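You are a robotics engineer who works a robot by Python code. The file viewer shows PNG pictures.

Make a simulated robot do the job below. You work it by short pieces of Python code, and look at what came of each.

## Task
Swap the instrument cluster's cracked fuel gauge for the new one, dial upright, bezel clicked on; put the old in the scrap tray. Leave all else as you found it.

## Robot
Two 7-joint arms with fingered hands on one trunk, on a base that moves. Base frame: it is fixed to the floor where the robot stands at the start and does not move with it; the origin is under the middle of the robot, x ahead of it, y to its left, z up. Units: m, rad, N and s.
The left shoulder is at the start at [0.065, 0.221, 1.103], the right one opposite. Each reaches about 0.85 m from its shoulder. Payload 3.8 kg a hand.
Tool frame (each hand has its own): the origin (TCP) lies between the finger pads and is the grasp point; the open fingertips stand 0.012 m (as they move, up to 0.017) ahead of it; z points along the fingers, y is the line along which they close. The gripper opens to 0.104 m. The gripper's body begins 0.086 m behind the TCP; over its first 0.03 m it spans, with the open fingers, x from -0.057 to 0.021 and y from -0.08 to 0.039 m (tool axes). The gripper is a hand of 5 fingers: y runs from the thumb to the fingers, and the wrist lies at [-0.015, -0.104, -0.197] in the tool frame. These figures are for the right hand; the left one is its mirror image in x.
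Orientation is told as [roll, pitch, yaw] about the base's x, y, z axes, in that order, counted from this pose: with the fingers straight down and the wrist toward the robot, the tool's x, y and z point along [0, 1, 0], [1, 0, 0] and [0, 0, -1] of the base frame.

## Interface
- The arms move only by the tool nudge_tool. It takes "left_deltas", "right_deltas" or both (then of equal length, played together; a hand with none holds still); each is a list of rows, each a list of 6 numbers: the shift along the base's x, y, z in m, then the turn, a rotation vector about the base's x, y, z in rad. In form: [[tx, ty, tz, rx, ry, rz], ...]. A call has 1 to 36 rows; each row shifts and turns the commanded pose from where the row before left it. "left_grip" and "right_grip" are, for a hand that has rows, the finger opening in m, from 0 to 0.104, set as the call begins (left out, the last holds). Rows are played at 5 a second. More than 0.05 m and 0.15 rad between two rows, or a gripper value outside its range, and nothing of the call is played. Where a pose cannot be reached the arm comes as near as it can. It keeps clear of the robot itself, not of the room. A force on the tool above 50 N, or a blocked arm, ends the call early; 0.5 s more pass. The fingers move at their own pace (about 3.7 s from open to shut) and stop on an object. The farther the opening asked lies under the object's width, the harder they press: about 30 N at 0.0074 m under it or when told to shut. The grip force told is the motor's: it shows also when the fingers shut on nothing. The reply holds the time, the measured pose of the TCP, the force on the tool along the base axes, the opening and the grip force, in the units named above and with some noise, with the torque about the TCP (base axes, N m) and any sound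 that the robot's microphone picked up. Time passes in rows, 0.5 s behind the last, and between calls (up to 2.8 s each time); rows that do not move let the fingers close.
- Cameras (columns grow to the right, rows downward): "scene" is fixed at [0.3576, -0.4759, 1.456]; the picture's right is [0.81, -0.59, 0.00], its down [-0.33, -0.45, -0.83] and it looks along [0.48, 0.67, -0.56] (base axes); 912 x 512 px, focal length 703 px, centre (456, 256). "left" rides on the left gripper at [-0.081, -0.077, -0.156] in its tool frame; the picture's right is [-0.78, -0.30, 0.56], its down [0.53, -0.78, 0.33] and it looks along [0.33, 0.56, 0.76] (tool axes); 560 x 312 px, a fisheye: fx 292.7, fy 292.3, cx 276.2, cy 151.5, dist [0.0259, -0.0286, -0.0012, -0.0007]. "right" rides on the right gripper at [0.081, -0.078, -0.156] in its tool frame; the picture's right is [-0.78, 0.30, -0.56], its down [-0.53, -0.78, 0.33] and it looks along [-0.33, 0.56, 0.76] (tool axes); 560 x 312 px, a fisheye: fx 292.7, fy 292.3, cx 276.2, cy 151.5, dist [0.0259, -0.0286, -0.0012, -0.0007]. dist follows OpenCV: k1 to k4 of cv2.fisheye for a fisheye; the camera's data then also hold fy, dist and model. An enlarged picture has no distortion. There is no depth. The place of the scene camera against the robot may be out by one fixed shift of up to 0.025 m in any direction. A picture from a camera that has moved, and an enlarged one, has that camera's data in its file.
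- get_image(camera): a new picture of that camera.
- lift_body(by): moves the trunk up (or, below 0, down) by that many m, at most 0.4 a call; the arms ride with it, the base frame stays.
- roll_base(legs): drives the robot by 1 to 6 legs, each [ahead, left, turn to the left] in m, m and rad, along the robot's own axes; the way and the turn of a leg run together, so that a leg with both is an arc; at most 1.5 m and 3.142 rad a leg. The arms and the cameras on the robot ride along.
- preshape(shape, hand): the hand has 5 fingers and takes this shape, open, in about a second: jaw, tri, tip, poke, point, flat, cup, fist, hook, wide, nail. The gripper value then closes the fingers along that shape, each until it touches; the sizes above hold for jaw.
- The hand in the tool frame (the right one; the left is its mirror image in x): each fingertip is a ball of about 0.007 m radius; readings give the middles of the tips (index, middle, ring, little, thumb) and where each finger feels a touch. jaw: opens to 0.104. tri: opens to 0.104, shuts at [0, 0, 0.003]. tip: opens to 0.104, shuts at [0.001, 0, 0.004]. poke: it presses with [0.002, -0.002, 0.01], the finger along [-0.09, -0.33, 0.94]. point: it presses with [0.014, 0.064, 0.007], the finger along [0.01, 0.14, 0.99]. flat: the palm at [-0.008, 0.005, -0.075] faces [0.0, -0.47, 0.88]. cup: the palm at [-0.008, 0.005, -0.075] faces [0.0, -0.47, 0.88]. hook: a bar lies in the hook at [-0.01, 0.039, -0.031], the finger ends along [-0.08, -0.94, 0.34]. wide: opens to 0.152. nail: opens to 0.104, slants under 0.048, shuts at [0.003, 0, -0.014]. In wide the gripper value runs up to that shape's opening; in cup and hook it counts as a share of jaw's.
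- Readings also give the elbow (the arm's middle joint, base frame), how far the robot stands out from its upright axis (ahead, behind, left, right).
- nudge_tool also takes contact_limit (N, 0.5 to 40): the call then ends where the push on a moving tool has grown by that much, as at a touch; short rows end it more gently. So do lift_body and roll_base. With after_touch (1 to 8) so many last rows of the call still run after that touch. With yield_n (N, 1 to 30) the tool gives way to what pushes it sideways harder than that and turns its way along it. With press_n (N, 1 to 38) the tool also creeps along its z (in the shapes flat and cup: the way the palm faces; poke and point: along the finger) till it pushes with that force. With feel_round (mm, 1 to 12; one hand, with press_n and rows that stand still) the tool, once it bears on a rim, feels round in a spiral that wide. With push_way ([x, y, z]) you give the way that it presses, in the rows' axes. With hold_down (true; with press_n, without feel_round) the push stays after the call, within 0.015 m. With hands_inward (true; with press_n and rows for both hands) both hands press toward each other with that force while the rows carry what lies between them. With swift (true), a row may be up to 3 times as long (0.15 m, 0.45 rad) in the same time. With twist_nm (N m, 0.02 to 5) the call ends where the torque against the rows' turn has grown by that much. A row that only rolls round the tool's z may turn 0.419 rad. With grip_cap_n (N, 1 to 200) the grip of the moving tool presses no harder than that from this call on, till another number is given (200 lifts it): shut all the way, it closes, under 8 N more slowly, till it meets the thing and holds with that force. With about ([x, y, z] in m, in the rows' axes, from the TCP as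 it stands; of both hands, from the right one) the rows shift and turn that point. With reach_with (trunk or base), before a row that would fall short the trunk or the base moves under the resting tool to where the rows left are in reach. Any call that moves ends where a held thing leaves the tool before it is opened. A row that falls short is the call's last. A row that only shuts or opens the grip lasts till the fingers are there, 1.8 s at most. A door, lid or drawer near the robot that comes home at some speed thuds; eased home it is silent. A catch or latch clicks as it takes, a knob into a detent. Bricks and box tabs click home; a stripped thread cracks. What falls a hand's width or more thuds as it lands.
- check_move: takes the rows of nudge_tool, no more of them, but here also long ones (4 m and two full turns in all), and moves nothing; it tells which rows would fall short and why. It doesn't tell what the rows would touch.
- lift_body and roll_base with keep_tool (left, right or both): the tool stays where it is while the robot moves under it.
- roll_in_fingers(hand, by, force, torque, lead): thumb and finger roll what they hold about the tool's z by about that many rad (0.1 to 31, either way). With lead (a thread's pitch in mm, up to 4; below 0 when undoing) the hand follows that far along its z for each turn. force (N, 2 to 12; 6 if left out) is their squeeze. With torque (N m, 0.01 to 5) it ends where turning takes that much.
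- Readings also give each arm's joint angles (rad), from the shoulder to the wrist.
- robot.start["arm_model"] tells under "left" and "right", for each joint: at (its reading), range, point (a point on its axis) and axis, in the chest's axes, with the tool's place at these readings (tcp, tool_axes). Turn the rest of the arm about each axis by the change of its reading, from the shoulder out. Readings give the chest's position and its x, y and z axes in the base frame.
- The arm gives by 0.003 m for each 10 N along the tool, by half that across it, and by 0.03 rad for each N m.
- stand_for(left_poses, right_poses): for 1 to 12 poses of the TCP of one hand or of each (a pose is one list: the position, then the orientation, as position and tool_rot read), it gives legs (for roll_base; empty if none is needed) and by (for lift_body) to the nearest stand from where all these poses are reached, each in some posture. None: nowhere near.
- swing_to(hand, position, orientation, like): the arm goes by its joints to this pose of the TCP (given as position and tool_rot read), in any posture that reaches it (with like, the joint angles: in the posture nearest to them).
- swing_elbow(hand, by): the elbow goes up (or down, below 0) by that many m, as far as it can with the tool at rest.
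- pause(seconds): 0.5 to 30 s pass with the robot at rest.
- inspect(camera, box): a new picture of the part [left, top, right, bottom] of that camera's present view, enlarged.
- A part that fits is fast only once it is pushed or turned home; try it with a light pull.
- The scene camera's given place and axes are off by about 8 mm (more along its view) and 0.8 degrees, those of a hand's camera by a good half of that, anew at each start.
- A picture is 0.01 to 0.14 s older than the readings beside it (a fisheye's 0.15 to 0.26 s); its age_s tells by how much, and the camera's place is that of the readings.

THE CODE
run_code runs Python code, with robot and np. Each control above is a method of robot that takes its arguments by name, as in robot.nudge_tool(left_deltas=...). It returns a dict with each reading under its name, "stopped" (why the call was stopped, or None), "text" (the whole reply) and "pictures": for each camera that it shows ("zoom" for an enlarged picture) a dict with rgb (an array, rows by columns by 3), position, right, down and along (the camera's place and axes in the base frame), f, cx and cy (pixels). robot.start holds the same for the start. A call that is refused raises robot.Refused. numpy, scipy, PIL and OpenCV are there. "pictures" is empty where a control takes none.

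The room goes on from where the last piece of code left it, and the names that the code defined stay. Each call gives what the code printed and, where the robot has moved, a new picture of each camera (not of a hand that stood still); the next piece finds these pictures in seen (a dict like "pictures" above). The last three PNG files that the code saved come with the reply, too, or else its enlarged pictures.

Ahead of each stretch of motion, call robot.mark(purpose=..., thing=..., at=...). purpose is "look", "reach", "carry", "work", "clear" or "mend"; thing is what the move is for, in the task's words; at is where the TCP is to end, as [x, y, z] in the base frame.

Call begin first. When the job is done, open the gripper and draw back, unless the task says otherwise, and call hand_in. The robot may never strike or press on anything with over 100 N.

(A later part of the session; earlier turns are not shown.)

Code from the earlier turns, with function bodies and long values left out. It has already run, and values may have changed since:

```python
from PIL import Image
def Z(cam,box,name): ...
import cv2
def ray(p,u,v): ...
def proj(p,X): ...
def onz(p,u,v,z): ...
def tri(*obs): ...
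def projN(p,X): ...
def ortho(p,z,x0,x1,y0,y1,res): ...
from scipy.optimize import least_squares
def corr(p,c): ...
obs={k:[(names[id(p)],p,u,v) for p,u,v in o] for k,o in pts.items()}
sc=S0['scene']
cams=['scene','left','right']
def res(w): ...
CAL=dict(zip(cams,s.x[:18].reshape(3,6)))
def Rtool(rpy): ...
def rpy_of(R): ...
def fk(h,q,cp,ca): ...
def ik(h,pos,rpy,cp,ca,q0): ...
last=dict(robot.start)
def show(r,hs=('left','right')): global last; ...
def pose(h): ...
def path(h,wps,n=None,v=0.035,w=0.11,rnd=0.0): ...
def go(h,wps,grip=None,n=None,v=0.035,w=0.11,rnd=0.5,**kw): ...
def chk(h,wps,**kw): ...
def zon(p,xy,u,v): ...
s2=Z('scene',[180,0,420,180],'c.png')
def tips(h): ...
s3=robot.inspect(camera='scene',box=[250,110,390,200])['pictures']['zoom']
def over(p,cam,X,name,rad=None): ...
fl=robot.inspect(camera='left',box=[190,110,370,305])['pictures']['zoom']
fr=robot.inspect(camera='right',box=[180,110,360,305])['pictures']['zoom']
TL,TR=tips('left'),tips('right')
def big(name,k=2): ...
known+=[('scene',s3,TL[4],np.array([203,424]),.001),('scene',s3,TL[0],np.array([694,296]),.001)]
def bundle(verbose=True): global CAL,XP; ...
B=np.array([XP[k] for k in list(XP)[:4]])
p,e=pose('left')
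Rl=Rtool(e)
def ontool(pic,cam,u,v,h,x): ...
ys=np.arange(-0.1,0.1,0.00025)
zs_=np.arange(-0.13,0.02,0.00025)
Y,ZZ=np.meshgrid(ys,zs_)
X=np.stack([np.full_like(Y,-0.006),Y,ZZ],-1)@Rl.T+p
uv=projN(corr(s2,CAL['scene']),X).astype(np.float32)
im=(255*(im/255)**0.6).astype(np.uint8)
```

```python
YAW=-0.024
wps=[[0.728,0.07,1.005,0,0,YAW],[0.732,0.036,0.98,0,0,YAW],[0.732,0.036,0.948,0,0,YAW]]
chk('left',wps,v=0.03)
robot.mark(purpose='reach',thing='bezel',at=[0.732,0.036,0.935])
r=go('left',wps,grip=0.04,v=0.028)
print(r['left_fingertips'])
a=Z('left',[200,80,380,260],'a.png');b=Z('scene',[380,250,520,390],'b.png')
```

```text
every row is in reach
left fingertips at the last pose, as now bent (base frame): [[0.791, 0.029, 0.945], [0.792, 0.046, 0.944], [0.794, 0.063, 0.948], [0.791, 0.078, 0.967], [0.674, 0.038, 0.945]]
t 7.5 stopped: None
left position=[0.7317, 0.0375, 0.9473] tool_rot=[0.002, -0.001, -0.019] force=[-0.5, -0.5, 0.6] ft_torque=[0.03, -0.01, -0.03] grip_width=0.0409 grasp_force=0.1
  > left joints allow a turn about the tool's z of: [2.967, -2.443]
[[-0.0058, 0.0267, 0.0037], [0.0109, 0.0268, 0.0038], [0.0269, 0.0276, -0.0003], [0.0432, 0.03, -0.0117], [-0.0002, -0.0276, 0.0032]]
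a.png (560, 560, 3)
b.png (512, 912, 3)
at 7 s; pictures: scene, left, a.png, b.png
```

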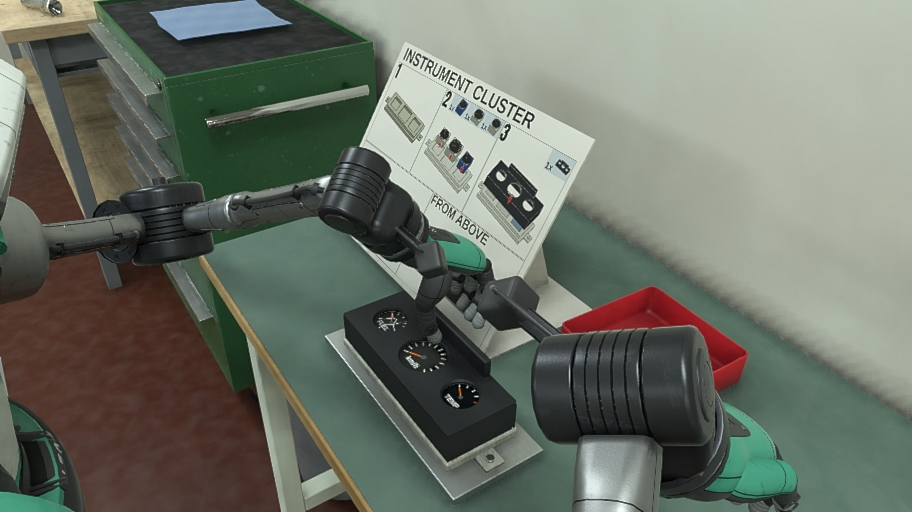

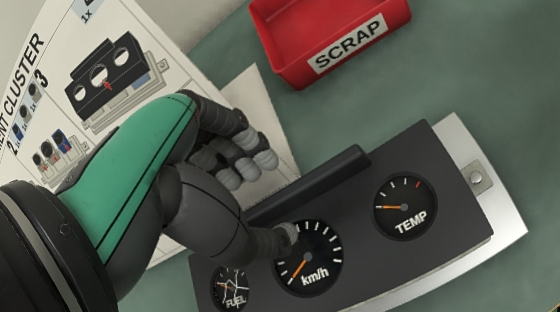

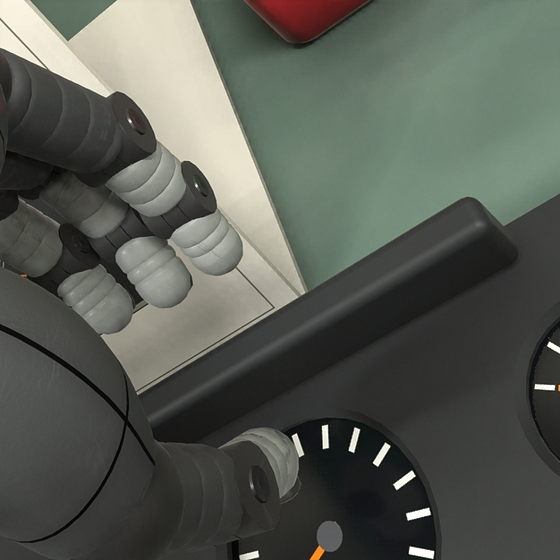

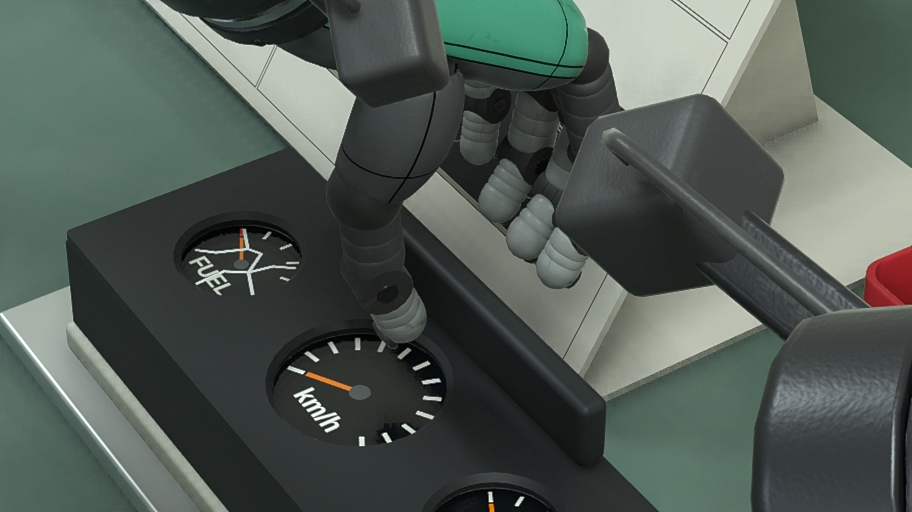

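```python
T3=tips('left')
l3=Z('left',[330,100,540,290],'c.png')
obs['speed c']+= [('left',a,330,535),('scene',b,359,392)]
obs['fuel c']+= [('scene',b,241,265)]
known+=[('scene',b,T3[i],np.array(u),s) for i,u,s in ((4,(403,321),.001),(0,(560,266),.001),(1,(529,238),.001),(2,(500,202),.001))]
known+=[('left',a,T3[i],np.array(u),s) for i,u,s in ((0,(215,247),.0008),(1,(165,280),.0008),(2,(105,306),.0008))]
bundle()
for c,p,x,uv,sg in known: print(c,((proj(corr(p,CAL[c]),x)-uv)/(p['f']/((x-p['position'])@p['along']))*1000).round(1))
A=corr(a,CAL['left']);Bs=corr(b,CAL['scene'])
print('visor front-right bottom',tri((A,518,257),(Bs,588,466)),'top',tri((A,486,222),(Bs,587,405)), 'rear top',tri((A,470,197),(Bs,605,397)))
```

```text
c.png (560, 560, 3)
{'scene': array([ 0.0035, -0.0134,  0.0174, -0.0003, -0.0014, -0.0152]), 'left': array([ 0.0013,  0.0044, -0.0017,  0.0008, -0.001 , -0.0069]), 'right': array([ 0.0013,  0.0011, -0.0099, -0.0067,  0.0028, -0.0016])} 40.14792053934218
bez FL top [0.6512 0.1583 0.9211]
bez FR top [ 0.6469 -0.0718  0.9209]
bez BR top [ 0.7321 -0.0738  0.9211]
bez BL top [0.7374 0.1562 0.9212]
plate FR [ 0.6312 -0.1035  0.8685]
plate FL [0.6384 0.1907 0.8705]
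speed c [0.6928 0.0415 0.9169]
temp c [ 0.6905 -0.032   0.9165]
visor R top [ 0.7285 -0.0265  0.9459]
visor L top [0.7319 0.11   0.9451]
board TR [0.9215 0.0404 1.1257]
board TL [0.9288 0.4524 1.1272]
board BL [0.783  0.4597 0.8691]
tray FR [ 0.8576 -0.1441  0.9089]
tray BR [ 1.0093 -0.1569  0.9082]
tray FL [0.8703 0.0061 0.9096]
screw R [ 0.6886 -0.088   0.8762]
plate BR [ 0.745  -0.1076  0.8697]
fuel c [0.6928 0.1159 0.9172]
g c [ 0.6147 -0.3444  0.8959]
g FL [ 0.5885 -0.3243  0.8925]
g FR [ 0.5927 -0.3684  0.8922]
g BL [ 0.6365 -0.32    0.8918]
g FLb [ 0.5889 -0.3249  0.8638]
g BLb [ 0.6367 -0.3205  0.8623]
left [-0.2 -0.5]
left [ 1.1 -1.9]
left [ 0.9 -0.7]
left [ 0.6 -1.7]
left [ 0.3 -0.1]
right [-0.1 -0.4]
right [0.4 0.3]
right [-0.2  0.3]
right [ 2.  -1.7]
scene [ 0.5 -0. ]
scene [0.4 0.9]
scene [-0.8 -1. ]
scene [-1.2  0. ]
scene [-1.  0.]
scene [-0.2 -0.4]
left [-0.4  1.3]
left [-0.6  1.6]
left [-0.1  1.4]
visor front-right bottom (array([ 0.7264, -0.0275,  0.9216]), [0.0006, 0.0006]) top (array([ 0.7245, -0.0282,  0.9475]), [0.0004, 0.0004]) rear top (array([ 0.7314, -0.0281,  0.9469]), [0.0004, 0.0004])
at 7 s; pictures: c.png
```

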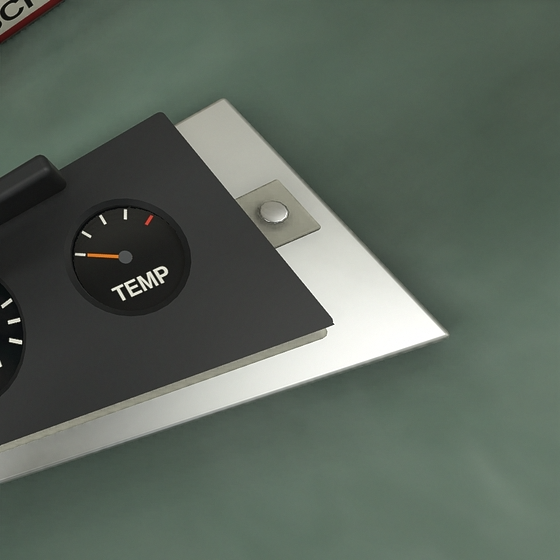

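```python
rows=path('left',[[0.7302,0.037,0.9362,0,0,-0.022]],n=3)+[[0]*6]*5
r=show(robot.nudge_tool(left_deltas=rows,left_grip=0.0),('left',))
print(r['left_fingertips']);print([k for k in r if 'left' in k])
ref_l=Z('left',[190,100,540,312],'a.png');ref_s=Z('scene',[320,280,550,505],'b.png')
ref_l2=Z('left',[330,100,540,290],'c.png')
REF=pose('left')
```

```text
t 9.5 stopped: None
left position=[0.7313, 0.0351, 0.9366] tool_rot=[0.006, -0.002, -0.034] force=[2.7, 0.6, 0.2] ft_torque=[0.11, -0.02, -0.27] grip_width=0.004 grasp_force=29.7
  > left_mean force: [1.44, 0.07, 0.24]
  > left_touch: [[-0.0069, 0.0031, 0.0037], [0.0104, 0.0032, 0.003], [0.0272, 0.0014, 0.0008], [0.0428, 0.002, -0.0085], [0.0008, -0.0071, 0.0021]]
  > right_mean force: [-0.1, -0.11, 0.1]
  > left joints allow a turn about the tool's z of: [2.967, -2.269]
[[-0.0078, 0.0071, 0.0041], [0.0097, 0.0067, 0.0024], [0.028, 0.0064, 0.0014], [0.0429, 0.0059, -0.0117], [0.0005, -0.0119, 0.0021]]
['left_position', 'left_tool_rot', 'left_force', 'left_mean force', 'left_ft_torque', 'left_grip_width', 'left_grasp_force', 'left_shape', 'left_fingertips', 'left_touch', 'left_joint angles', 'left_elbow', "left joints allow a turn about the tool's z of", 'trunk travel left (down, up)']
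a.png (560, 560, 3)
b.png (512, 912, 3)
c.png (560, 560, 3)
at 10 s; pictures: scene, left, a.png, b.png, c.png
```

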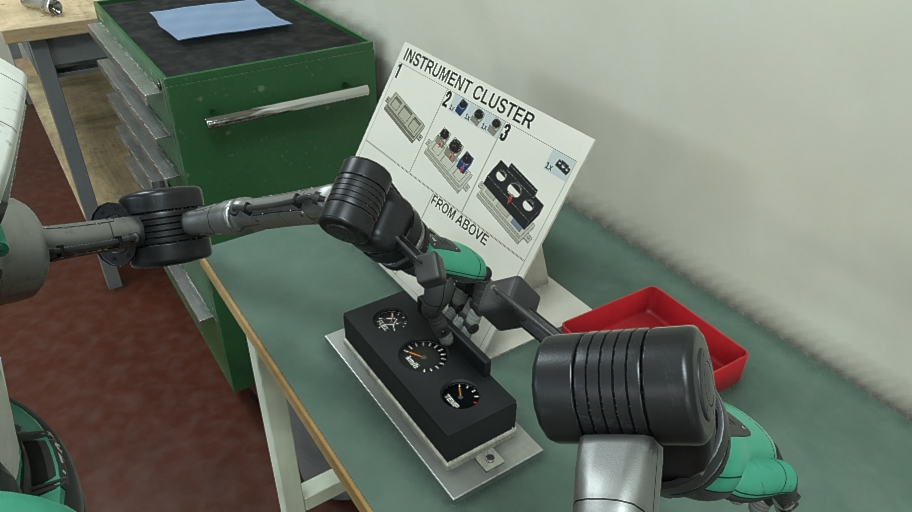

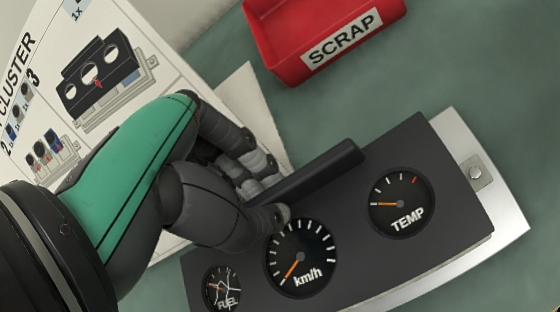

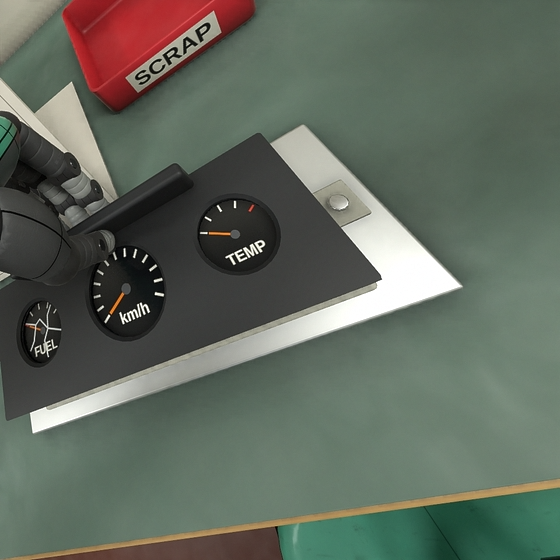

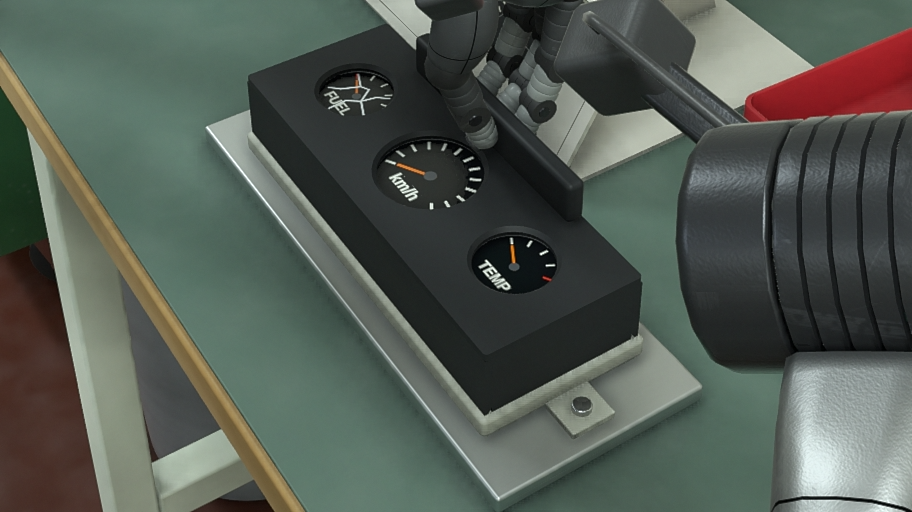

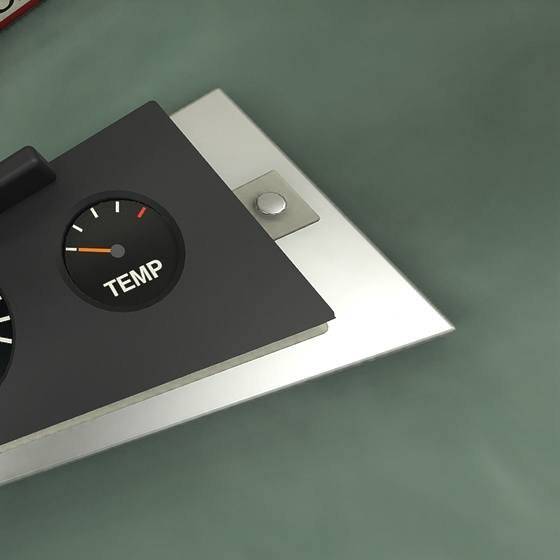

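```python
robot.mark(purpose='work',thing='bezel',at=[0.731,0.036,0.99])
r=show(robot.nudge_tool(left_deltas=[[0.0002,0,0.0005,0,0,-0.025]]*2+[[0]*6]*2),('left',))
print(r['left_fingertips'])
```

```text
t 10.5 stopped: None
left position=[0.7316, 0.0348, 0.937] tool_rot=[0.0, 0.006, -0.079] force=[-1.0, 0.6, -1.7] ft_torque=[-0.01, -0.01, -0.18] grip_width=0.0014 grasp_force=30.1
  > left_mean force: [-0.52, 0.96, -2.75]
  > left_touch: [[-0.0051, 0.003, 0.0043], [0.0103, 0.0025, 0.0034], [0.0265, 0.001, -0.0002], [0.0424, -0.0002, -0.0088], [-0.0005, -0.008, 0.0018]]
  > right_mean force: [0.21, -0.28, 0.03]
  > left joints allow a turn about the tool's z of: [2.967, -2.443]
[[-0.0045, 0.0066, 0.0036], [0.0097, 0.0067, 0.0024], [0.0288, 0.0063, -0.0004], [0.0434, 0.0045, -0.0117], [0.0005, -0.0119, 0.0021]]
at 11 s; pictures: scene
```

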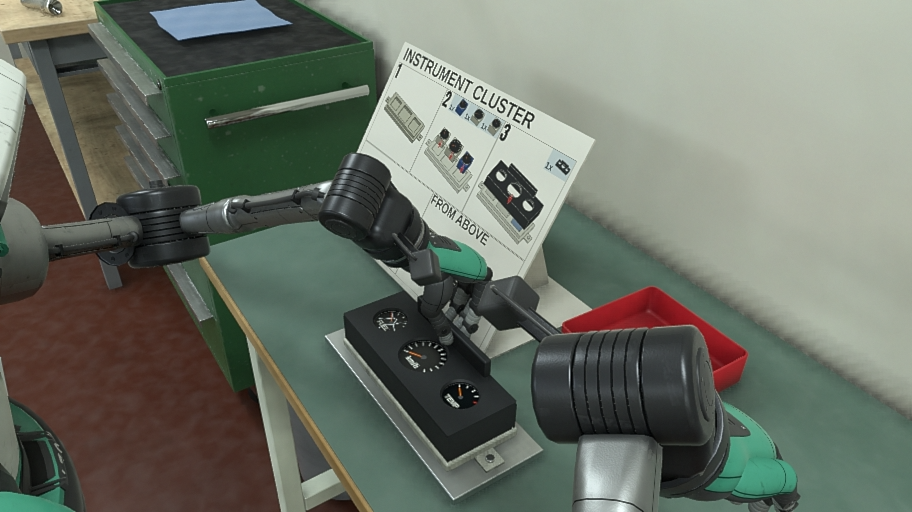

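```python
r=show(robot.nudge_tool(left_deltas=[[0,0,0.0005,0,0,-0.03]]*2+[[0,0,0.0015,0,0,0]]*7),('left',))
print(r['left_fingertips'])
a=Z('left',[190,100,540,312],'a.png');b=Z('scene',[320,280,550,505],'b.png')
```

```text
t 12.6 stopped: None
left position=[0.7308, 0.0348, 0.9475] tool_rot=[-0.004, -0.001, -0.136] force=[-0.3, 0.0, -0.6] ft_torque=[0.0, -0.01, 0.0] grip_width=0.0012 grasp_force=29.6
  > left_touch: [[-0.0062, 0.0036, 0.0038], [0.0117, 0.0021, 0.0048], [0.0267, 0.0004, 0.0], [0.0434, -0.002, -0.0097], [-0.0009, -0.0066, 0.0019]]
  > left joints allow a turn about the tool's z of: [2.793, -2.443]
  > heard: pop
[[-0.0056, 0.0072, 0.0048], [0.0103, 0.0057, 0.0042], [0.0282, 0.0047, 0.0008], [0.0432, 0.0026, -0.0127], [-0.0019, -0.0123, 0.0023]]
a.png (560, 560, 3)
b.png (512, 912, 3)
at 13 s; pictures: scene, left, a.png, b.png
```

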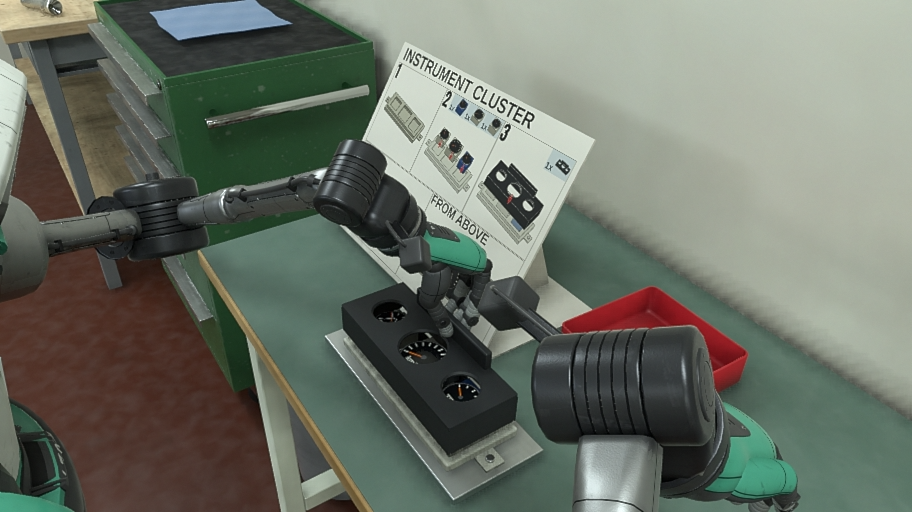

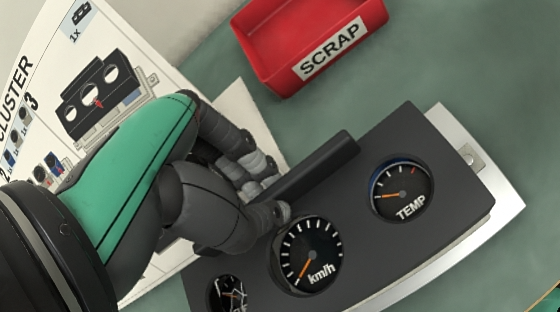

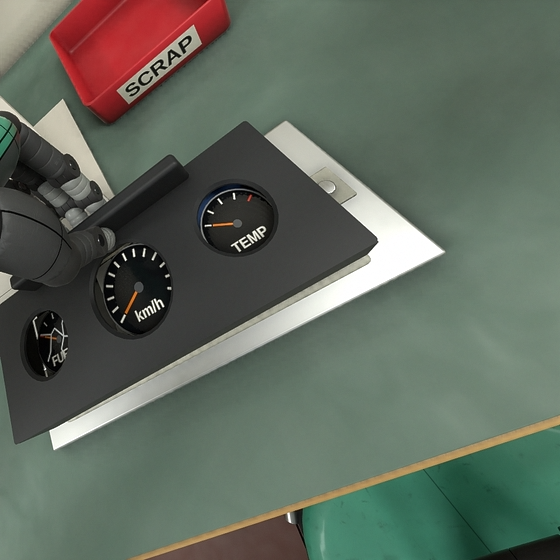

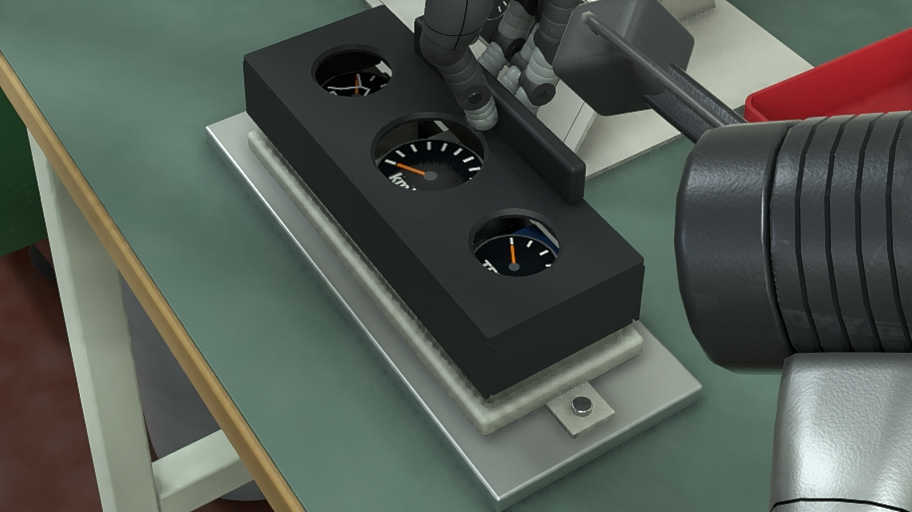

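```python
FREE=pose('left');free_s=b;free_l=a
SC=corr(sc,CAL['scene'])
for z in (0.0,0.08,0.12):
    c=onz(SC,236,392,z);print('cart corner',c,zon(SC,c,161,78))
wl_=[[0.7308,0.0348,1.005,0,0,-0.136],[0.725,0.09,1.02,0,0,-0.136],[0.69,0.385,1.02,0,0,-0.136]]
wr_=[[0.6928,0.116,0.985,0,0,YAW]]
chk('left',wl_);
print(robot.check_move(left_deltas=path('left',wl_,n=16),right_deltas=path('right',wr_,n=16))['text'])
```

```text
cart corner [0.7101 1.076  0.    ] [0.703  1.0776 0.9271]
cart corner [0.6916 0.9917 0.08  ] [0.6849 0.9932 0.9562]
cart corner [0.6824 0.9495 0.12  ] [0.6758 0.9509 0.9708]
every row is in reach
left fingertips at the last pose, as now bent (base frame): [[0.697, 0.378, 1.017], [0.698, 0.395, 1.017], [0.7, 0.412, 1.021], [0.699, 0.428, 1.034], [0.679, 0.386, 1.019]]
every row is in reach
left fingertips at the last pose, as now bent (base frame): [[0.697, 0.379, 1.017], [0.699, 0.396, 1.017], [0.7, 0.413, 1.021], [0.699, 0.428, 1.035], [0.679, 0.386, 1.019]]
right fingertips at the last pose, as now bent (base frame): [[0.751, 0.121, 0.984], [0.752, 0.104, 0.983], [0.751, 0.087, 0.987], [0.749, 0.072, 1.006], [0.634, 0.118, 0.985]]
at 13 s; pictures: scene
```

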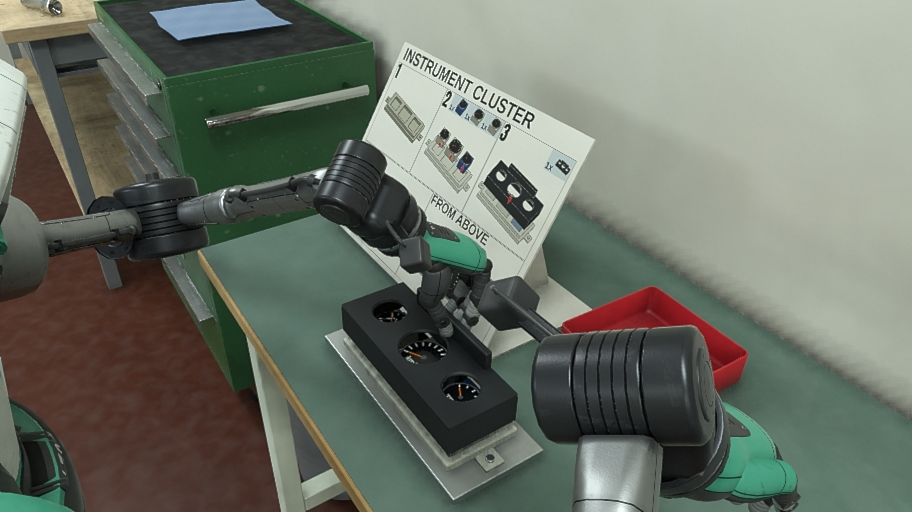

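```python
robot.mark(purpose='carry',thing='bezel',at=[0.69,0.385,1.02])
rows=[[0,0,dz,0,0,0] for dz in (0.005,0.009,0.012,0.014,0.014)]+[[-0.001,0.006,0.010,0,0,0],[-0.002,0.018,0.006,0,0,0],[-0.004,0.03,0.0025,0,0,0]]+[[-0.004,0.036,0,0,0,0]]*7+[[-0.004,0.028,0,0,0,0],[-0.002,0.012,0,0,0,0],[0,0.004,0,0,0,0]]
r=show(robot.nudge_tool(left_deltas=rows),('left',))
open_s=Z('scene',[320,280,550,505],'a.png');open_s2=Z('scene',[345,295,445,380],'b.png');a=Z('left',[190,100,540,312],'c.png')
```

```text
t 16.7 stopped: None
left position=[0.6898, 0.3866, 1.0204] tool_rot=[0.0, 0.004, -0.135] force=[-0.1, 0.4, -1.6] ft_torque=[0.04, -0.05, -0.03] grip_width=0.0009 grasp_force=30.1
  > left_touch: [[-0.0067, 0.0028, 0.0041], [0.0097, 0.0021, 0.004], [0.0262, 0.0, 0.0008], [0.042, -0.0007, -0.009], [0.0002, -0.0074, 0.0021]]
  > left joints allow a turn about the tool's z of: [1.571, -1.047]
a.png (512, 912, 3)
b.png (512, 912, 3)
c.png (560, 560, 3)
at 17 s; pictures: scene, left, a.png, b.png, c.png
```

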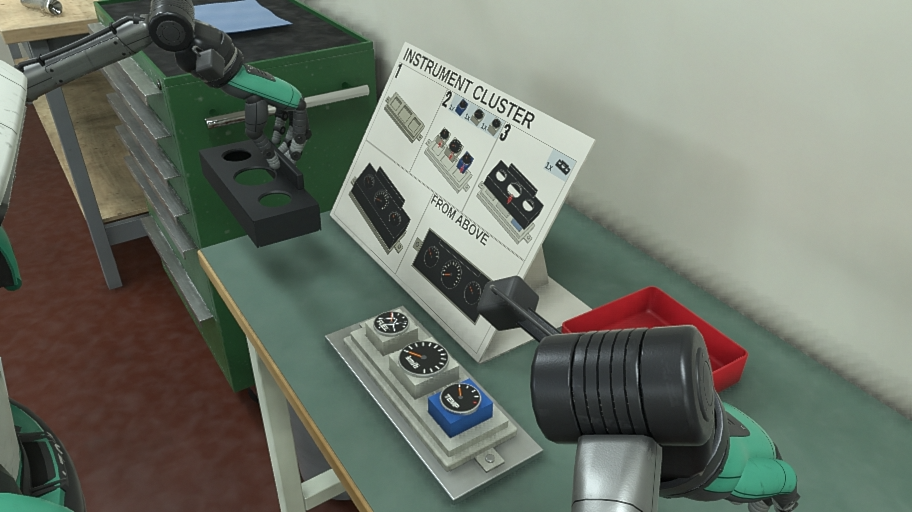

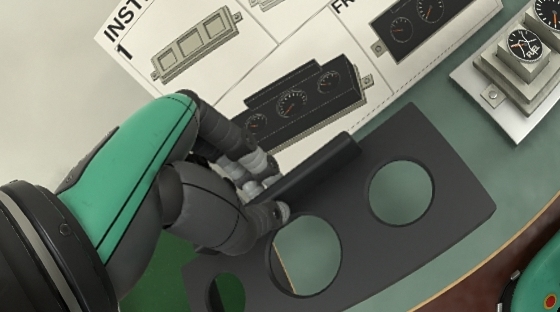

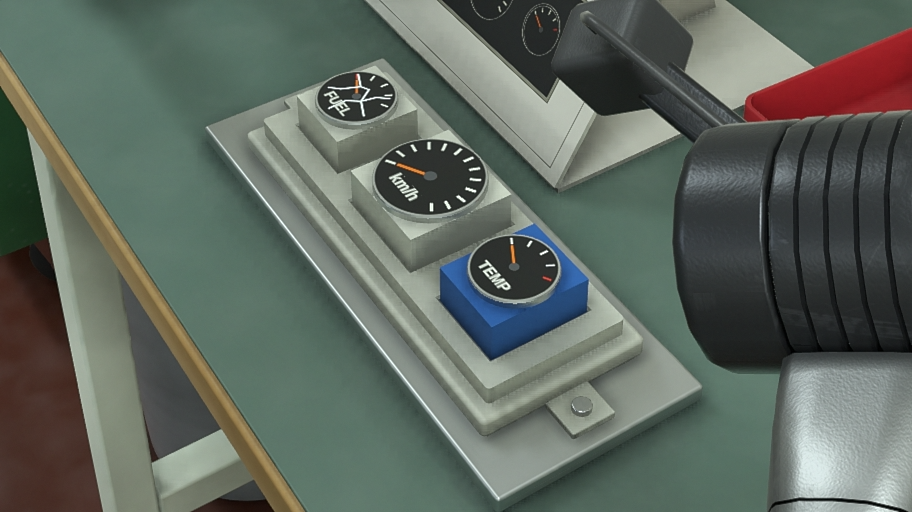

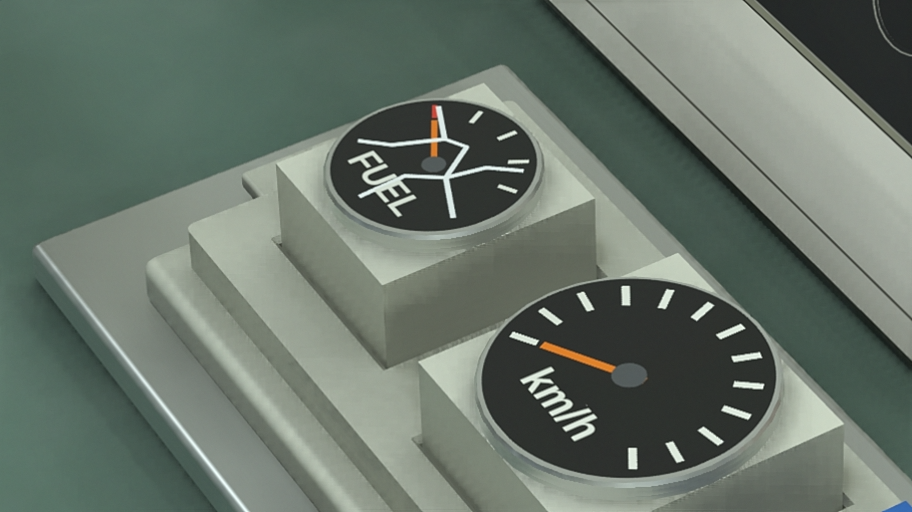

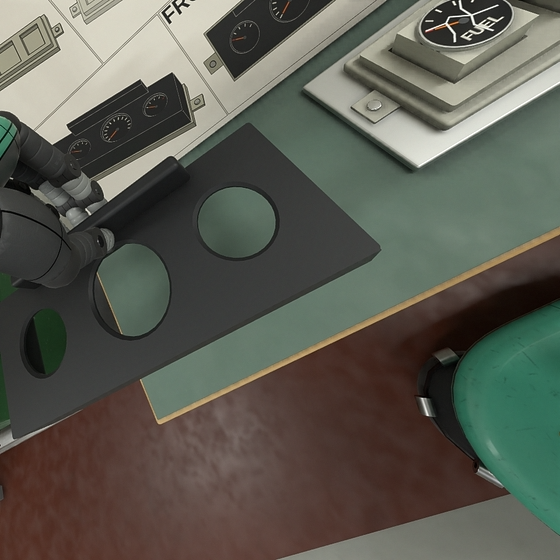

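```python
O=corr(open_s2,CAL['scene'])
zt=0.9172-0.0037
C=np.array([onz(O,*q,zt) for q in ((276,164),(383,284),(595,198),(485,83))]);print(C,C.mean(0),(C[2]+C[3]-C[0]-C[1])/2,(C[0]+C[3]-C[1]-C[2])/2)
print('rim',zon(O,C[1],387,364),zon(O,C[0],281,243))
print('speedo',[onz(O,*q,zt) for q in ((419,362),(680,253))])
robot.mark(purpose='reach',thing='cracked fuel gauge',at=[0.693,0.116,0.908])
r=show(robot.preshape(shape='tri',hand='right'),('right',));print(r['right_fingertips'])
```

```text
[[0.6695 0.1376 0.9135]
 [0.6687 0.094  0.9135]
 [0.7165 0.0925 0.9135]
 [0.7177 0.1362 0.9135]] [0.6931 0.1151 0.9135] [ 0.048  -0.0014  0.    ] [0.001  0.0437 0.    ]
rim [0.6686 0.0941 0.8928] [0.6693 0.1377 0.8928]
speedo [array([0.663 , 0.0708, 0.9135]), array([0.7212, 0.0691, 0.9135])]
t 17.6 stopped: None
right position=[0.6656, -0.3064, 1.0381] tool_rot=[-0.001, 0.0, 0.003] force=[-0.5, -0.4, -0.5] ft_torque=[0.02, 0.03, -0.01] grip_width=0.102 grasp_force=0.0
  > left_touch: [[-0.0066, 0.0022, 0.0041], [0.0103, 0.0023, 0.0033], [0.0272, 0.0001, 0.0001], [0.0418, -0.0008, -0.009], [0.0009, -0.007, 0.002]]
[[0.0087, 0.0578, 0.0031], [-0.0084, 0.0586, 0.0042], [-0.025, -0.0073, -0.0522], [-0.0371, -0.0088, -0.0569], [-0.0004, -0.0589, 0.0019]]
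at 18 s; pictures: scene
```

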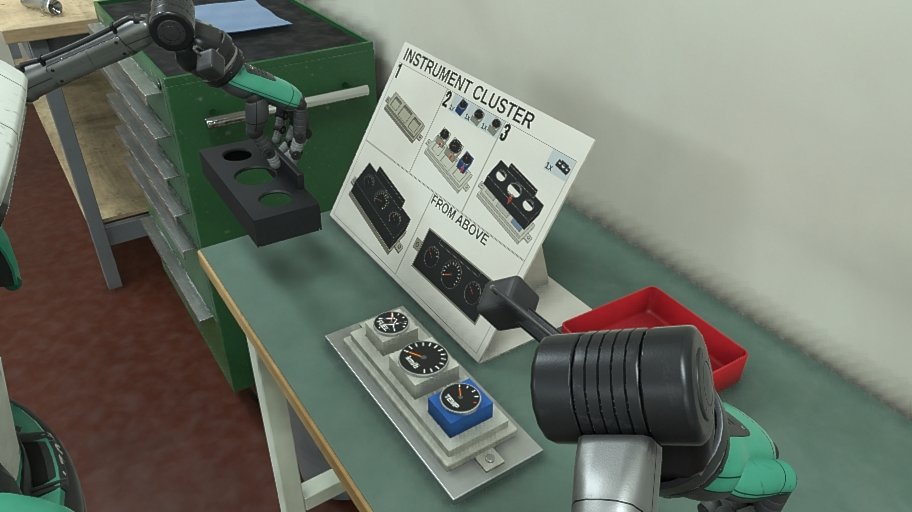

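```python
YAW=-0.025
wps=[[0.69,0.08,0.975,0,0,YAW],[0.6931,0.1151,0.952,0,0,YAW],[0.6931,0.1151,0.926,0,0,YAW]]
chk('right',wps,v=0.033)
r=go('right',wps,grip=0.072,v=0.033)
print(r['right_fingertips'])
a=Z('right',[190,110,360,280],'a.png');b=Z('scene',[345,270,445,380],'b.png')
T4=tips('right')
over(a,'right',T4,'a.png',0.007);over(b,'scene',T4,'b.png',0.007)
print([proj(corr(a,CAL['right']),x) for x in C])
```

```text
every row is in reach
right fingertips at the last pose, as now bent (base frame): [[0.752, 0.122, 0.925], [0.752, 0.104, 0.924], [0.686, 0.09, 0.981], [0.684, 0.078, 0.985], [0.634, 0.116, 0.926]]
t 21.5 stopped: None
right position=[0.6934, 0.1152, 0.927] tool_rot=[0.002, 0.002, -0.023] force=[-0.5, -0.1, 0.2] ft_torque=[-0.02, -0.03, -0.01] grip_width=0.0724 grasp_force=0.1
  > left_touch: [[-0.0074, 0.0032, 0.0038], [0.0098, 0.0021, 0.0041], [0.027, -0.0004, 0.0009], [0.0423, 0.0002, -0.0081], [0.0, -0.007, 0.0025]]
  > right joints allow a turn about the tool's z of: [1.396, -1.047]
[[0.0097, 0.0433, 0.0039], [-0.0088, 0.0433, 0.0035], [-0.0248, -0.0073, -0.0551], [-0.0356, -0.0074, -0.0625], [0.0007, -0.0443, 0.0029]]
a.png (560, 560, 3)
b.png (512, 912, 3)
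[array([125.0356, 339.2702]), array([283.2402, 423.9074]), array([338.6588, 248.2571]), array([204.0471, 160.2231])]
at 22 s; pictures: scene, right, a.png, b.png
```

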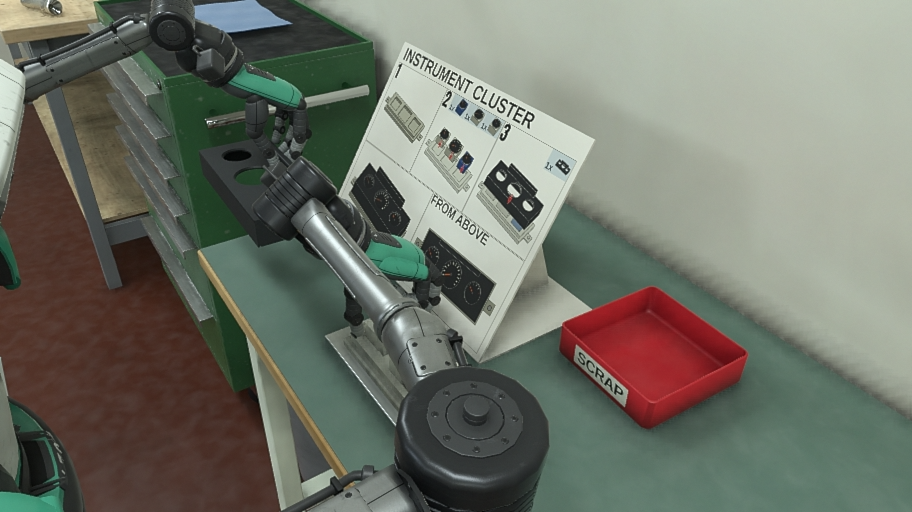

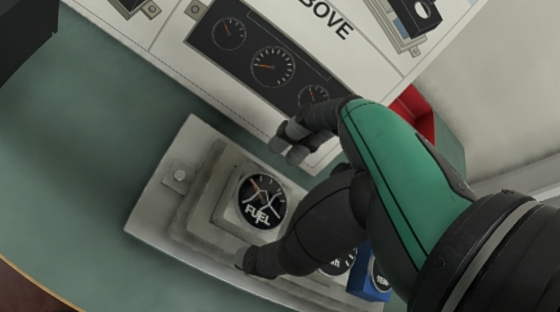

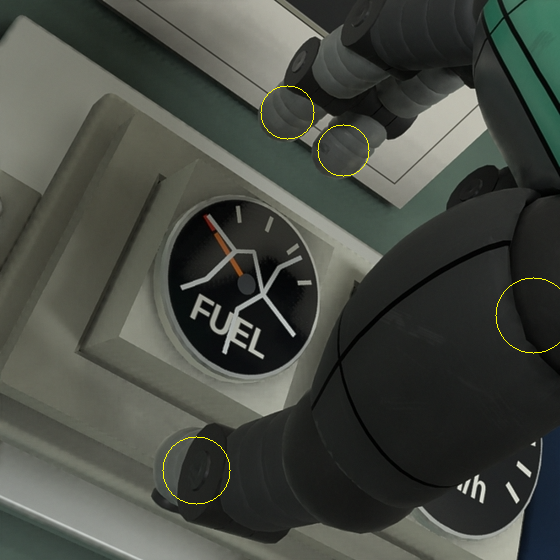

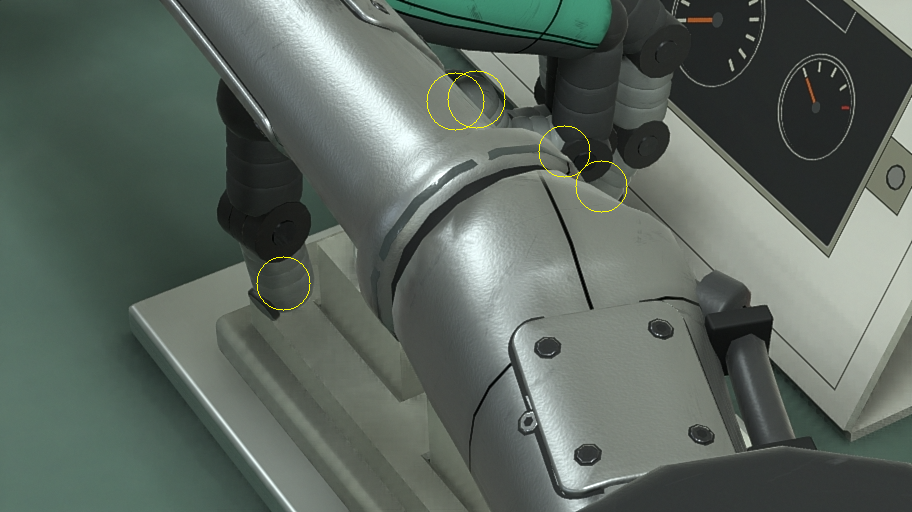

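```python
pre_r=a;PRE=pose('right')
rows=path('right',[[0.6929,0.1153,0.9067,0,0,YAW]],n=3)+[[0]*6]*4
r=show(robot.nudge_tool(right_deltas=rows[:3],right_grip=0.06),('right',))
r=show(robot.nudge_tool(right_deltas=rows[3:],right_grip=0.038),('right',))
print(r['right_fingertips'])
old_r=Z('right',[190,110,360,280],'a.png');OLD=pose('right')
old_l=Z('left',[480,0,560,110],'b.png')
```

```text
t 22.6 stopped: None
right position=[0.6935, 0.1144, 0.9063] tool_rot=[0.002, 0.002, -0.023] force=[0.4, -0.3, -1.0] ft_torque=[0.02, 0.0, 0.01] grip_width=0.0583 grasp_force=0.2
  > left_touch: [[-0.0076, 0.0032, 0.0041], [0.0116, 0.0019, 0.0045], [0.0262, 0.0005, -0.0001], [0.043, -0.0008, -0.0091], [0.0006, -0.0078, 0.0021]]
  > right joints allow a turn about the tool's z of: [1.396, -1.047]
t 24.6 stopped: None
right position=[0.6937, 0.1144, 0.9067] tool_rot=[0.002, 0.002, -0.023] force=[0.2, -0.6, 0.5] ft_torque=[0.01, -0.01, -0.04] grip_width=0.0412 grasp_force=14.5
  > left_mean force: [0.03, -0.15, -0.81]
  > left_touch: [[-0.0069, 0.0025, 0.0034], [0.0107, 0.0025, 0.0042], [0.0274, -0.0005, 0.0001], [0.0413, -0.0006, -0.0093], [-0.0001, -0.008, 0.0022]]
  > right_mean force: [0.34, 0.0, 0.04]
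  > right_touch: [[0.0088, 0.0226, 0.0039], [-0.0095, 0.0235, 0.004], -, -, [0.0003, -0.0244, 0.003]]
  > right joints allow a turn about the tool's z of: [1.396, -1.047]
[[0.0086, 0.0274, 0.0037], [-0.009, 0.0281, 0.0035], [-0.0251, -0.0059, -0.0654], [-0.0374, -0.0053, -0.0699], [-0.0003, -0.0296, 0.0027]]
a.png (560, 560, 3)
b.png (560, 560, 3)
at 25 s; pictures: scene, right, a.png, b.png
```

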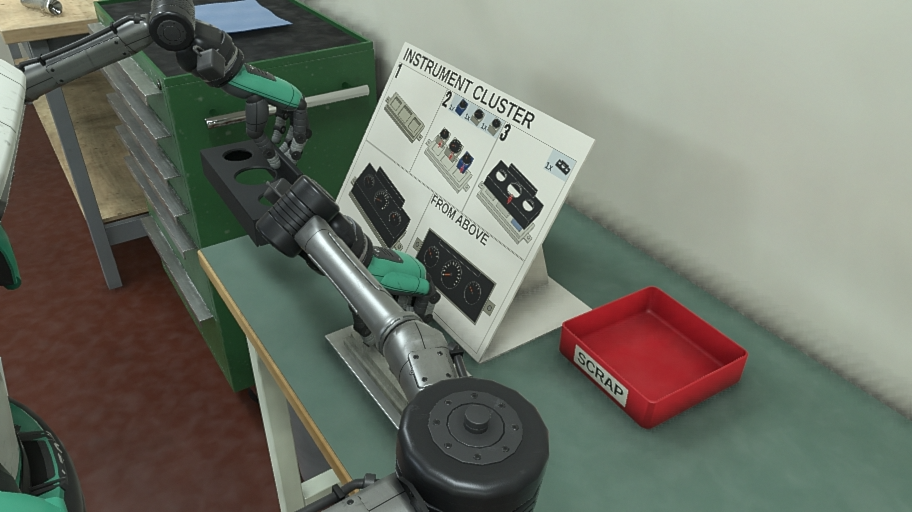

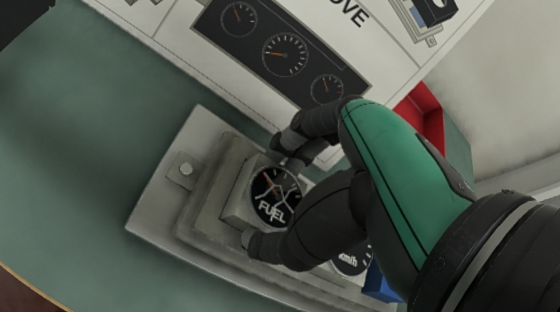

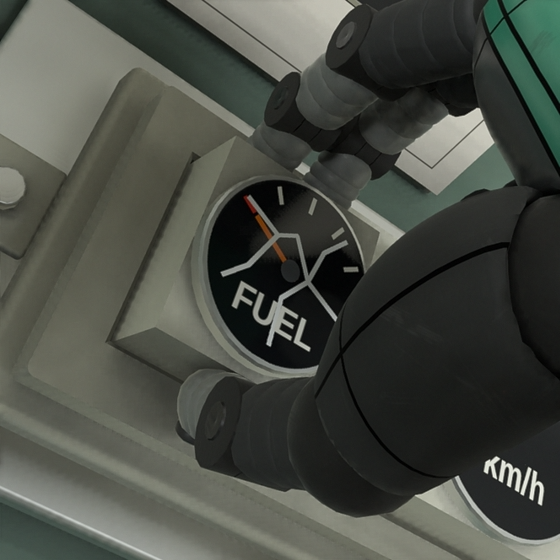

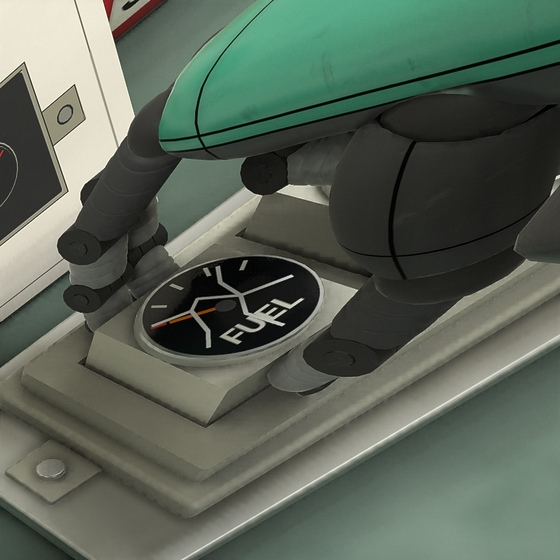

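```python
robot.mark(purpose='work',thing='cracked fuel gauge',at=[0.6935,0.1146,0.925])
r=show(robot.nudge_tool(right_deltas=[[0,0,dz,0,0,0] for dz in (0.0005,0.001,0.002,0.002,0.003,0.004,0.005)],right_grip=0.033),('right',))
old_r2=Z('right',[190,110,360,280],'a.png');OLD2=pose('right')
old_l2=Z('left',[480,0,560,110],'b.png')
```

```text
t 26.5 stopped: None
right position=[0.6931, 0.1167, 0.9237] tool_rot=[0.002, 0.002, -0.023] force=[0.1, -0.3, -1.1] ft_torque=[0.0, 0.01, 0.01] grip_width=0.0381 grasp_force=22.8
  > left_touch: [[-0.007, 0.0024, 0.0041], [0.0113, 0.0014, 0.0041], [0.0274, 0.0003, 0.0001], [0.0437, -0.0013, -0.0094], [0.0005, -0.0079, 0.002]]
  > right_touch: [[0.0096, 0.023, 0.004], [-0.0089, 0.0234, 0.0042], -, -, [0.0001, -0.0254, 0.0025]]
  > right joints allow a turn about the tool's z of: [1.396, -1.047]
a.png (560, 560, 3)
b.png (560, 560, 3)
at 27 s; pictures: scene, right, a.png, b.png
```

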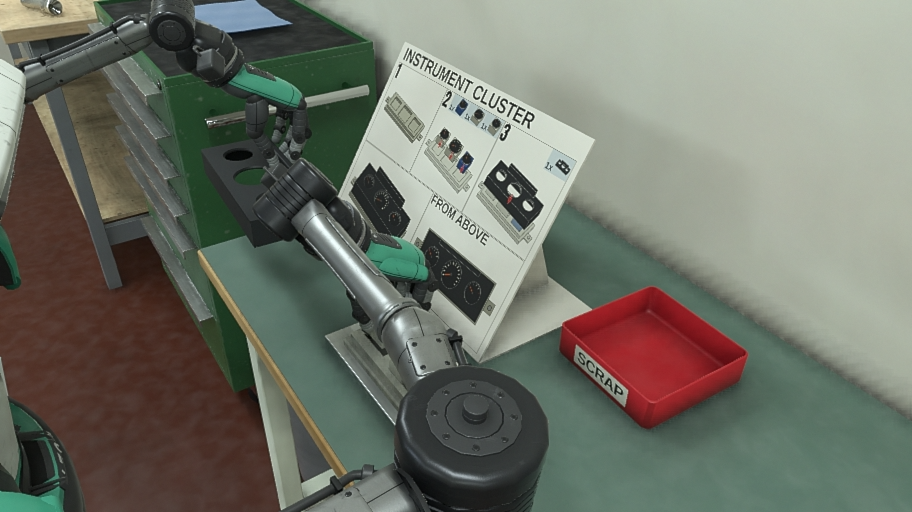

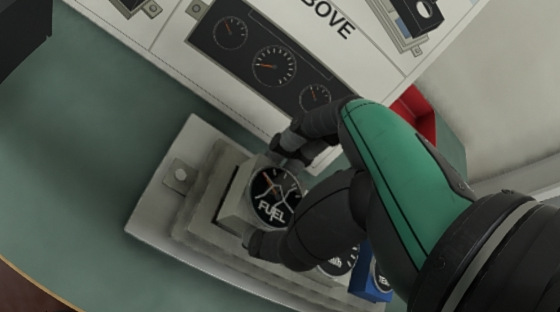

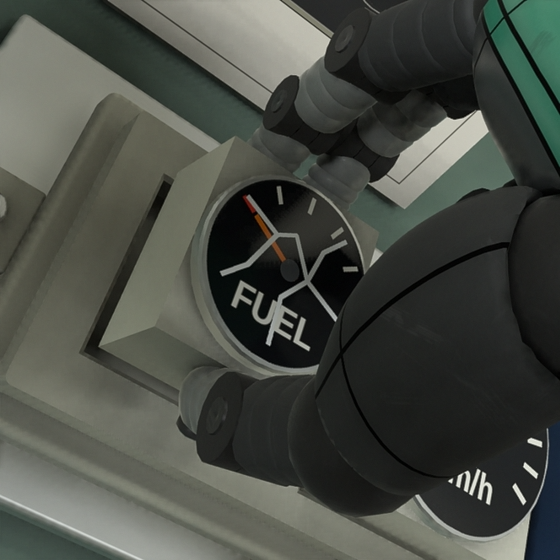

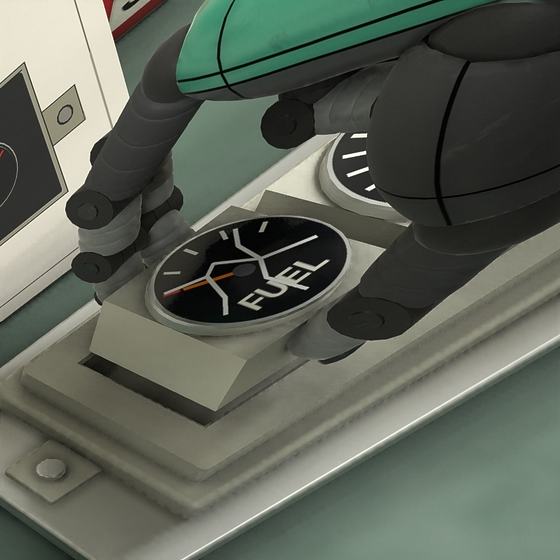

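```python
a=Z('left',[190,100,540,312],'a.png')
print(last['left_position'],last['left_tool_rot'],last['left_fingertips'],last['left_ft_torque'],last['left_grasp_force'])
wps=[[0.6931,0.115,0.965,0,0,YAW],[0.72,0.0,0.975,0,0,0.03],[0.80,-0.08,0.975,0,-0.0,0.12],[0.925,-0.085,0.96,0,0,0.15],[0.928,-0.085,0.897,0,0,0.15]]
chk('right',wps,v=0.033,rnd=0.5)
```

```text
a.png (560, 560, 3)
[0.6906, 0.3865, 1.0216] [0.0, 0.004, -0.135] [[-0.0069, 0.006, 0.0041], [0.0107, 0.0053, 0.0035], [0.0266, 0.0047, 0.0002], [0.0427, 0.0031, -0.0124], [0.0004, -0.0123, 0.002]] [0.01, -0.06, -0.01] 29.8
every row is in reach
right fingertips at the last pose, as now bent (base frame): [[0.954, -0.074, 0.894], [0.956, -0.091, 0.894], [0.927, -0.113, 0.963], [0.928, -0.124, 0.968], [0.899, -0.092, 0.895]]
at 27 s; pictures: scene, a.png
```

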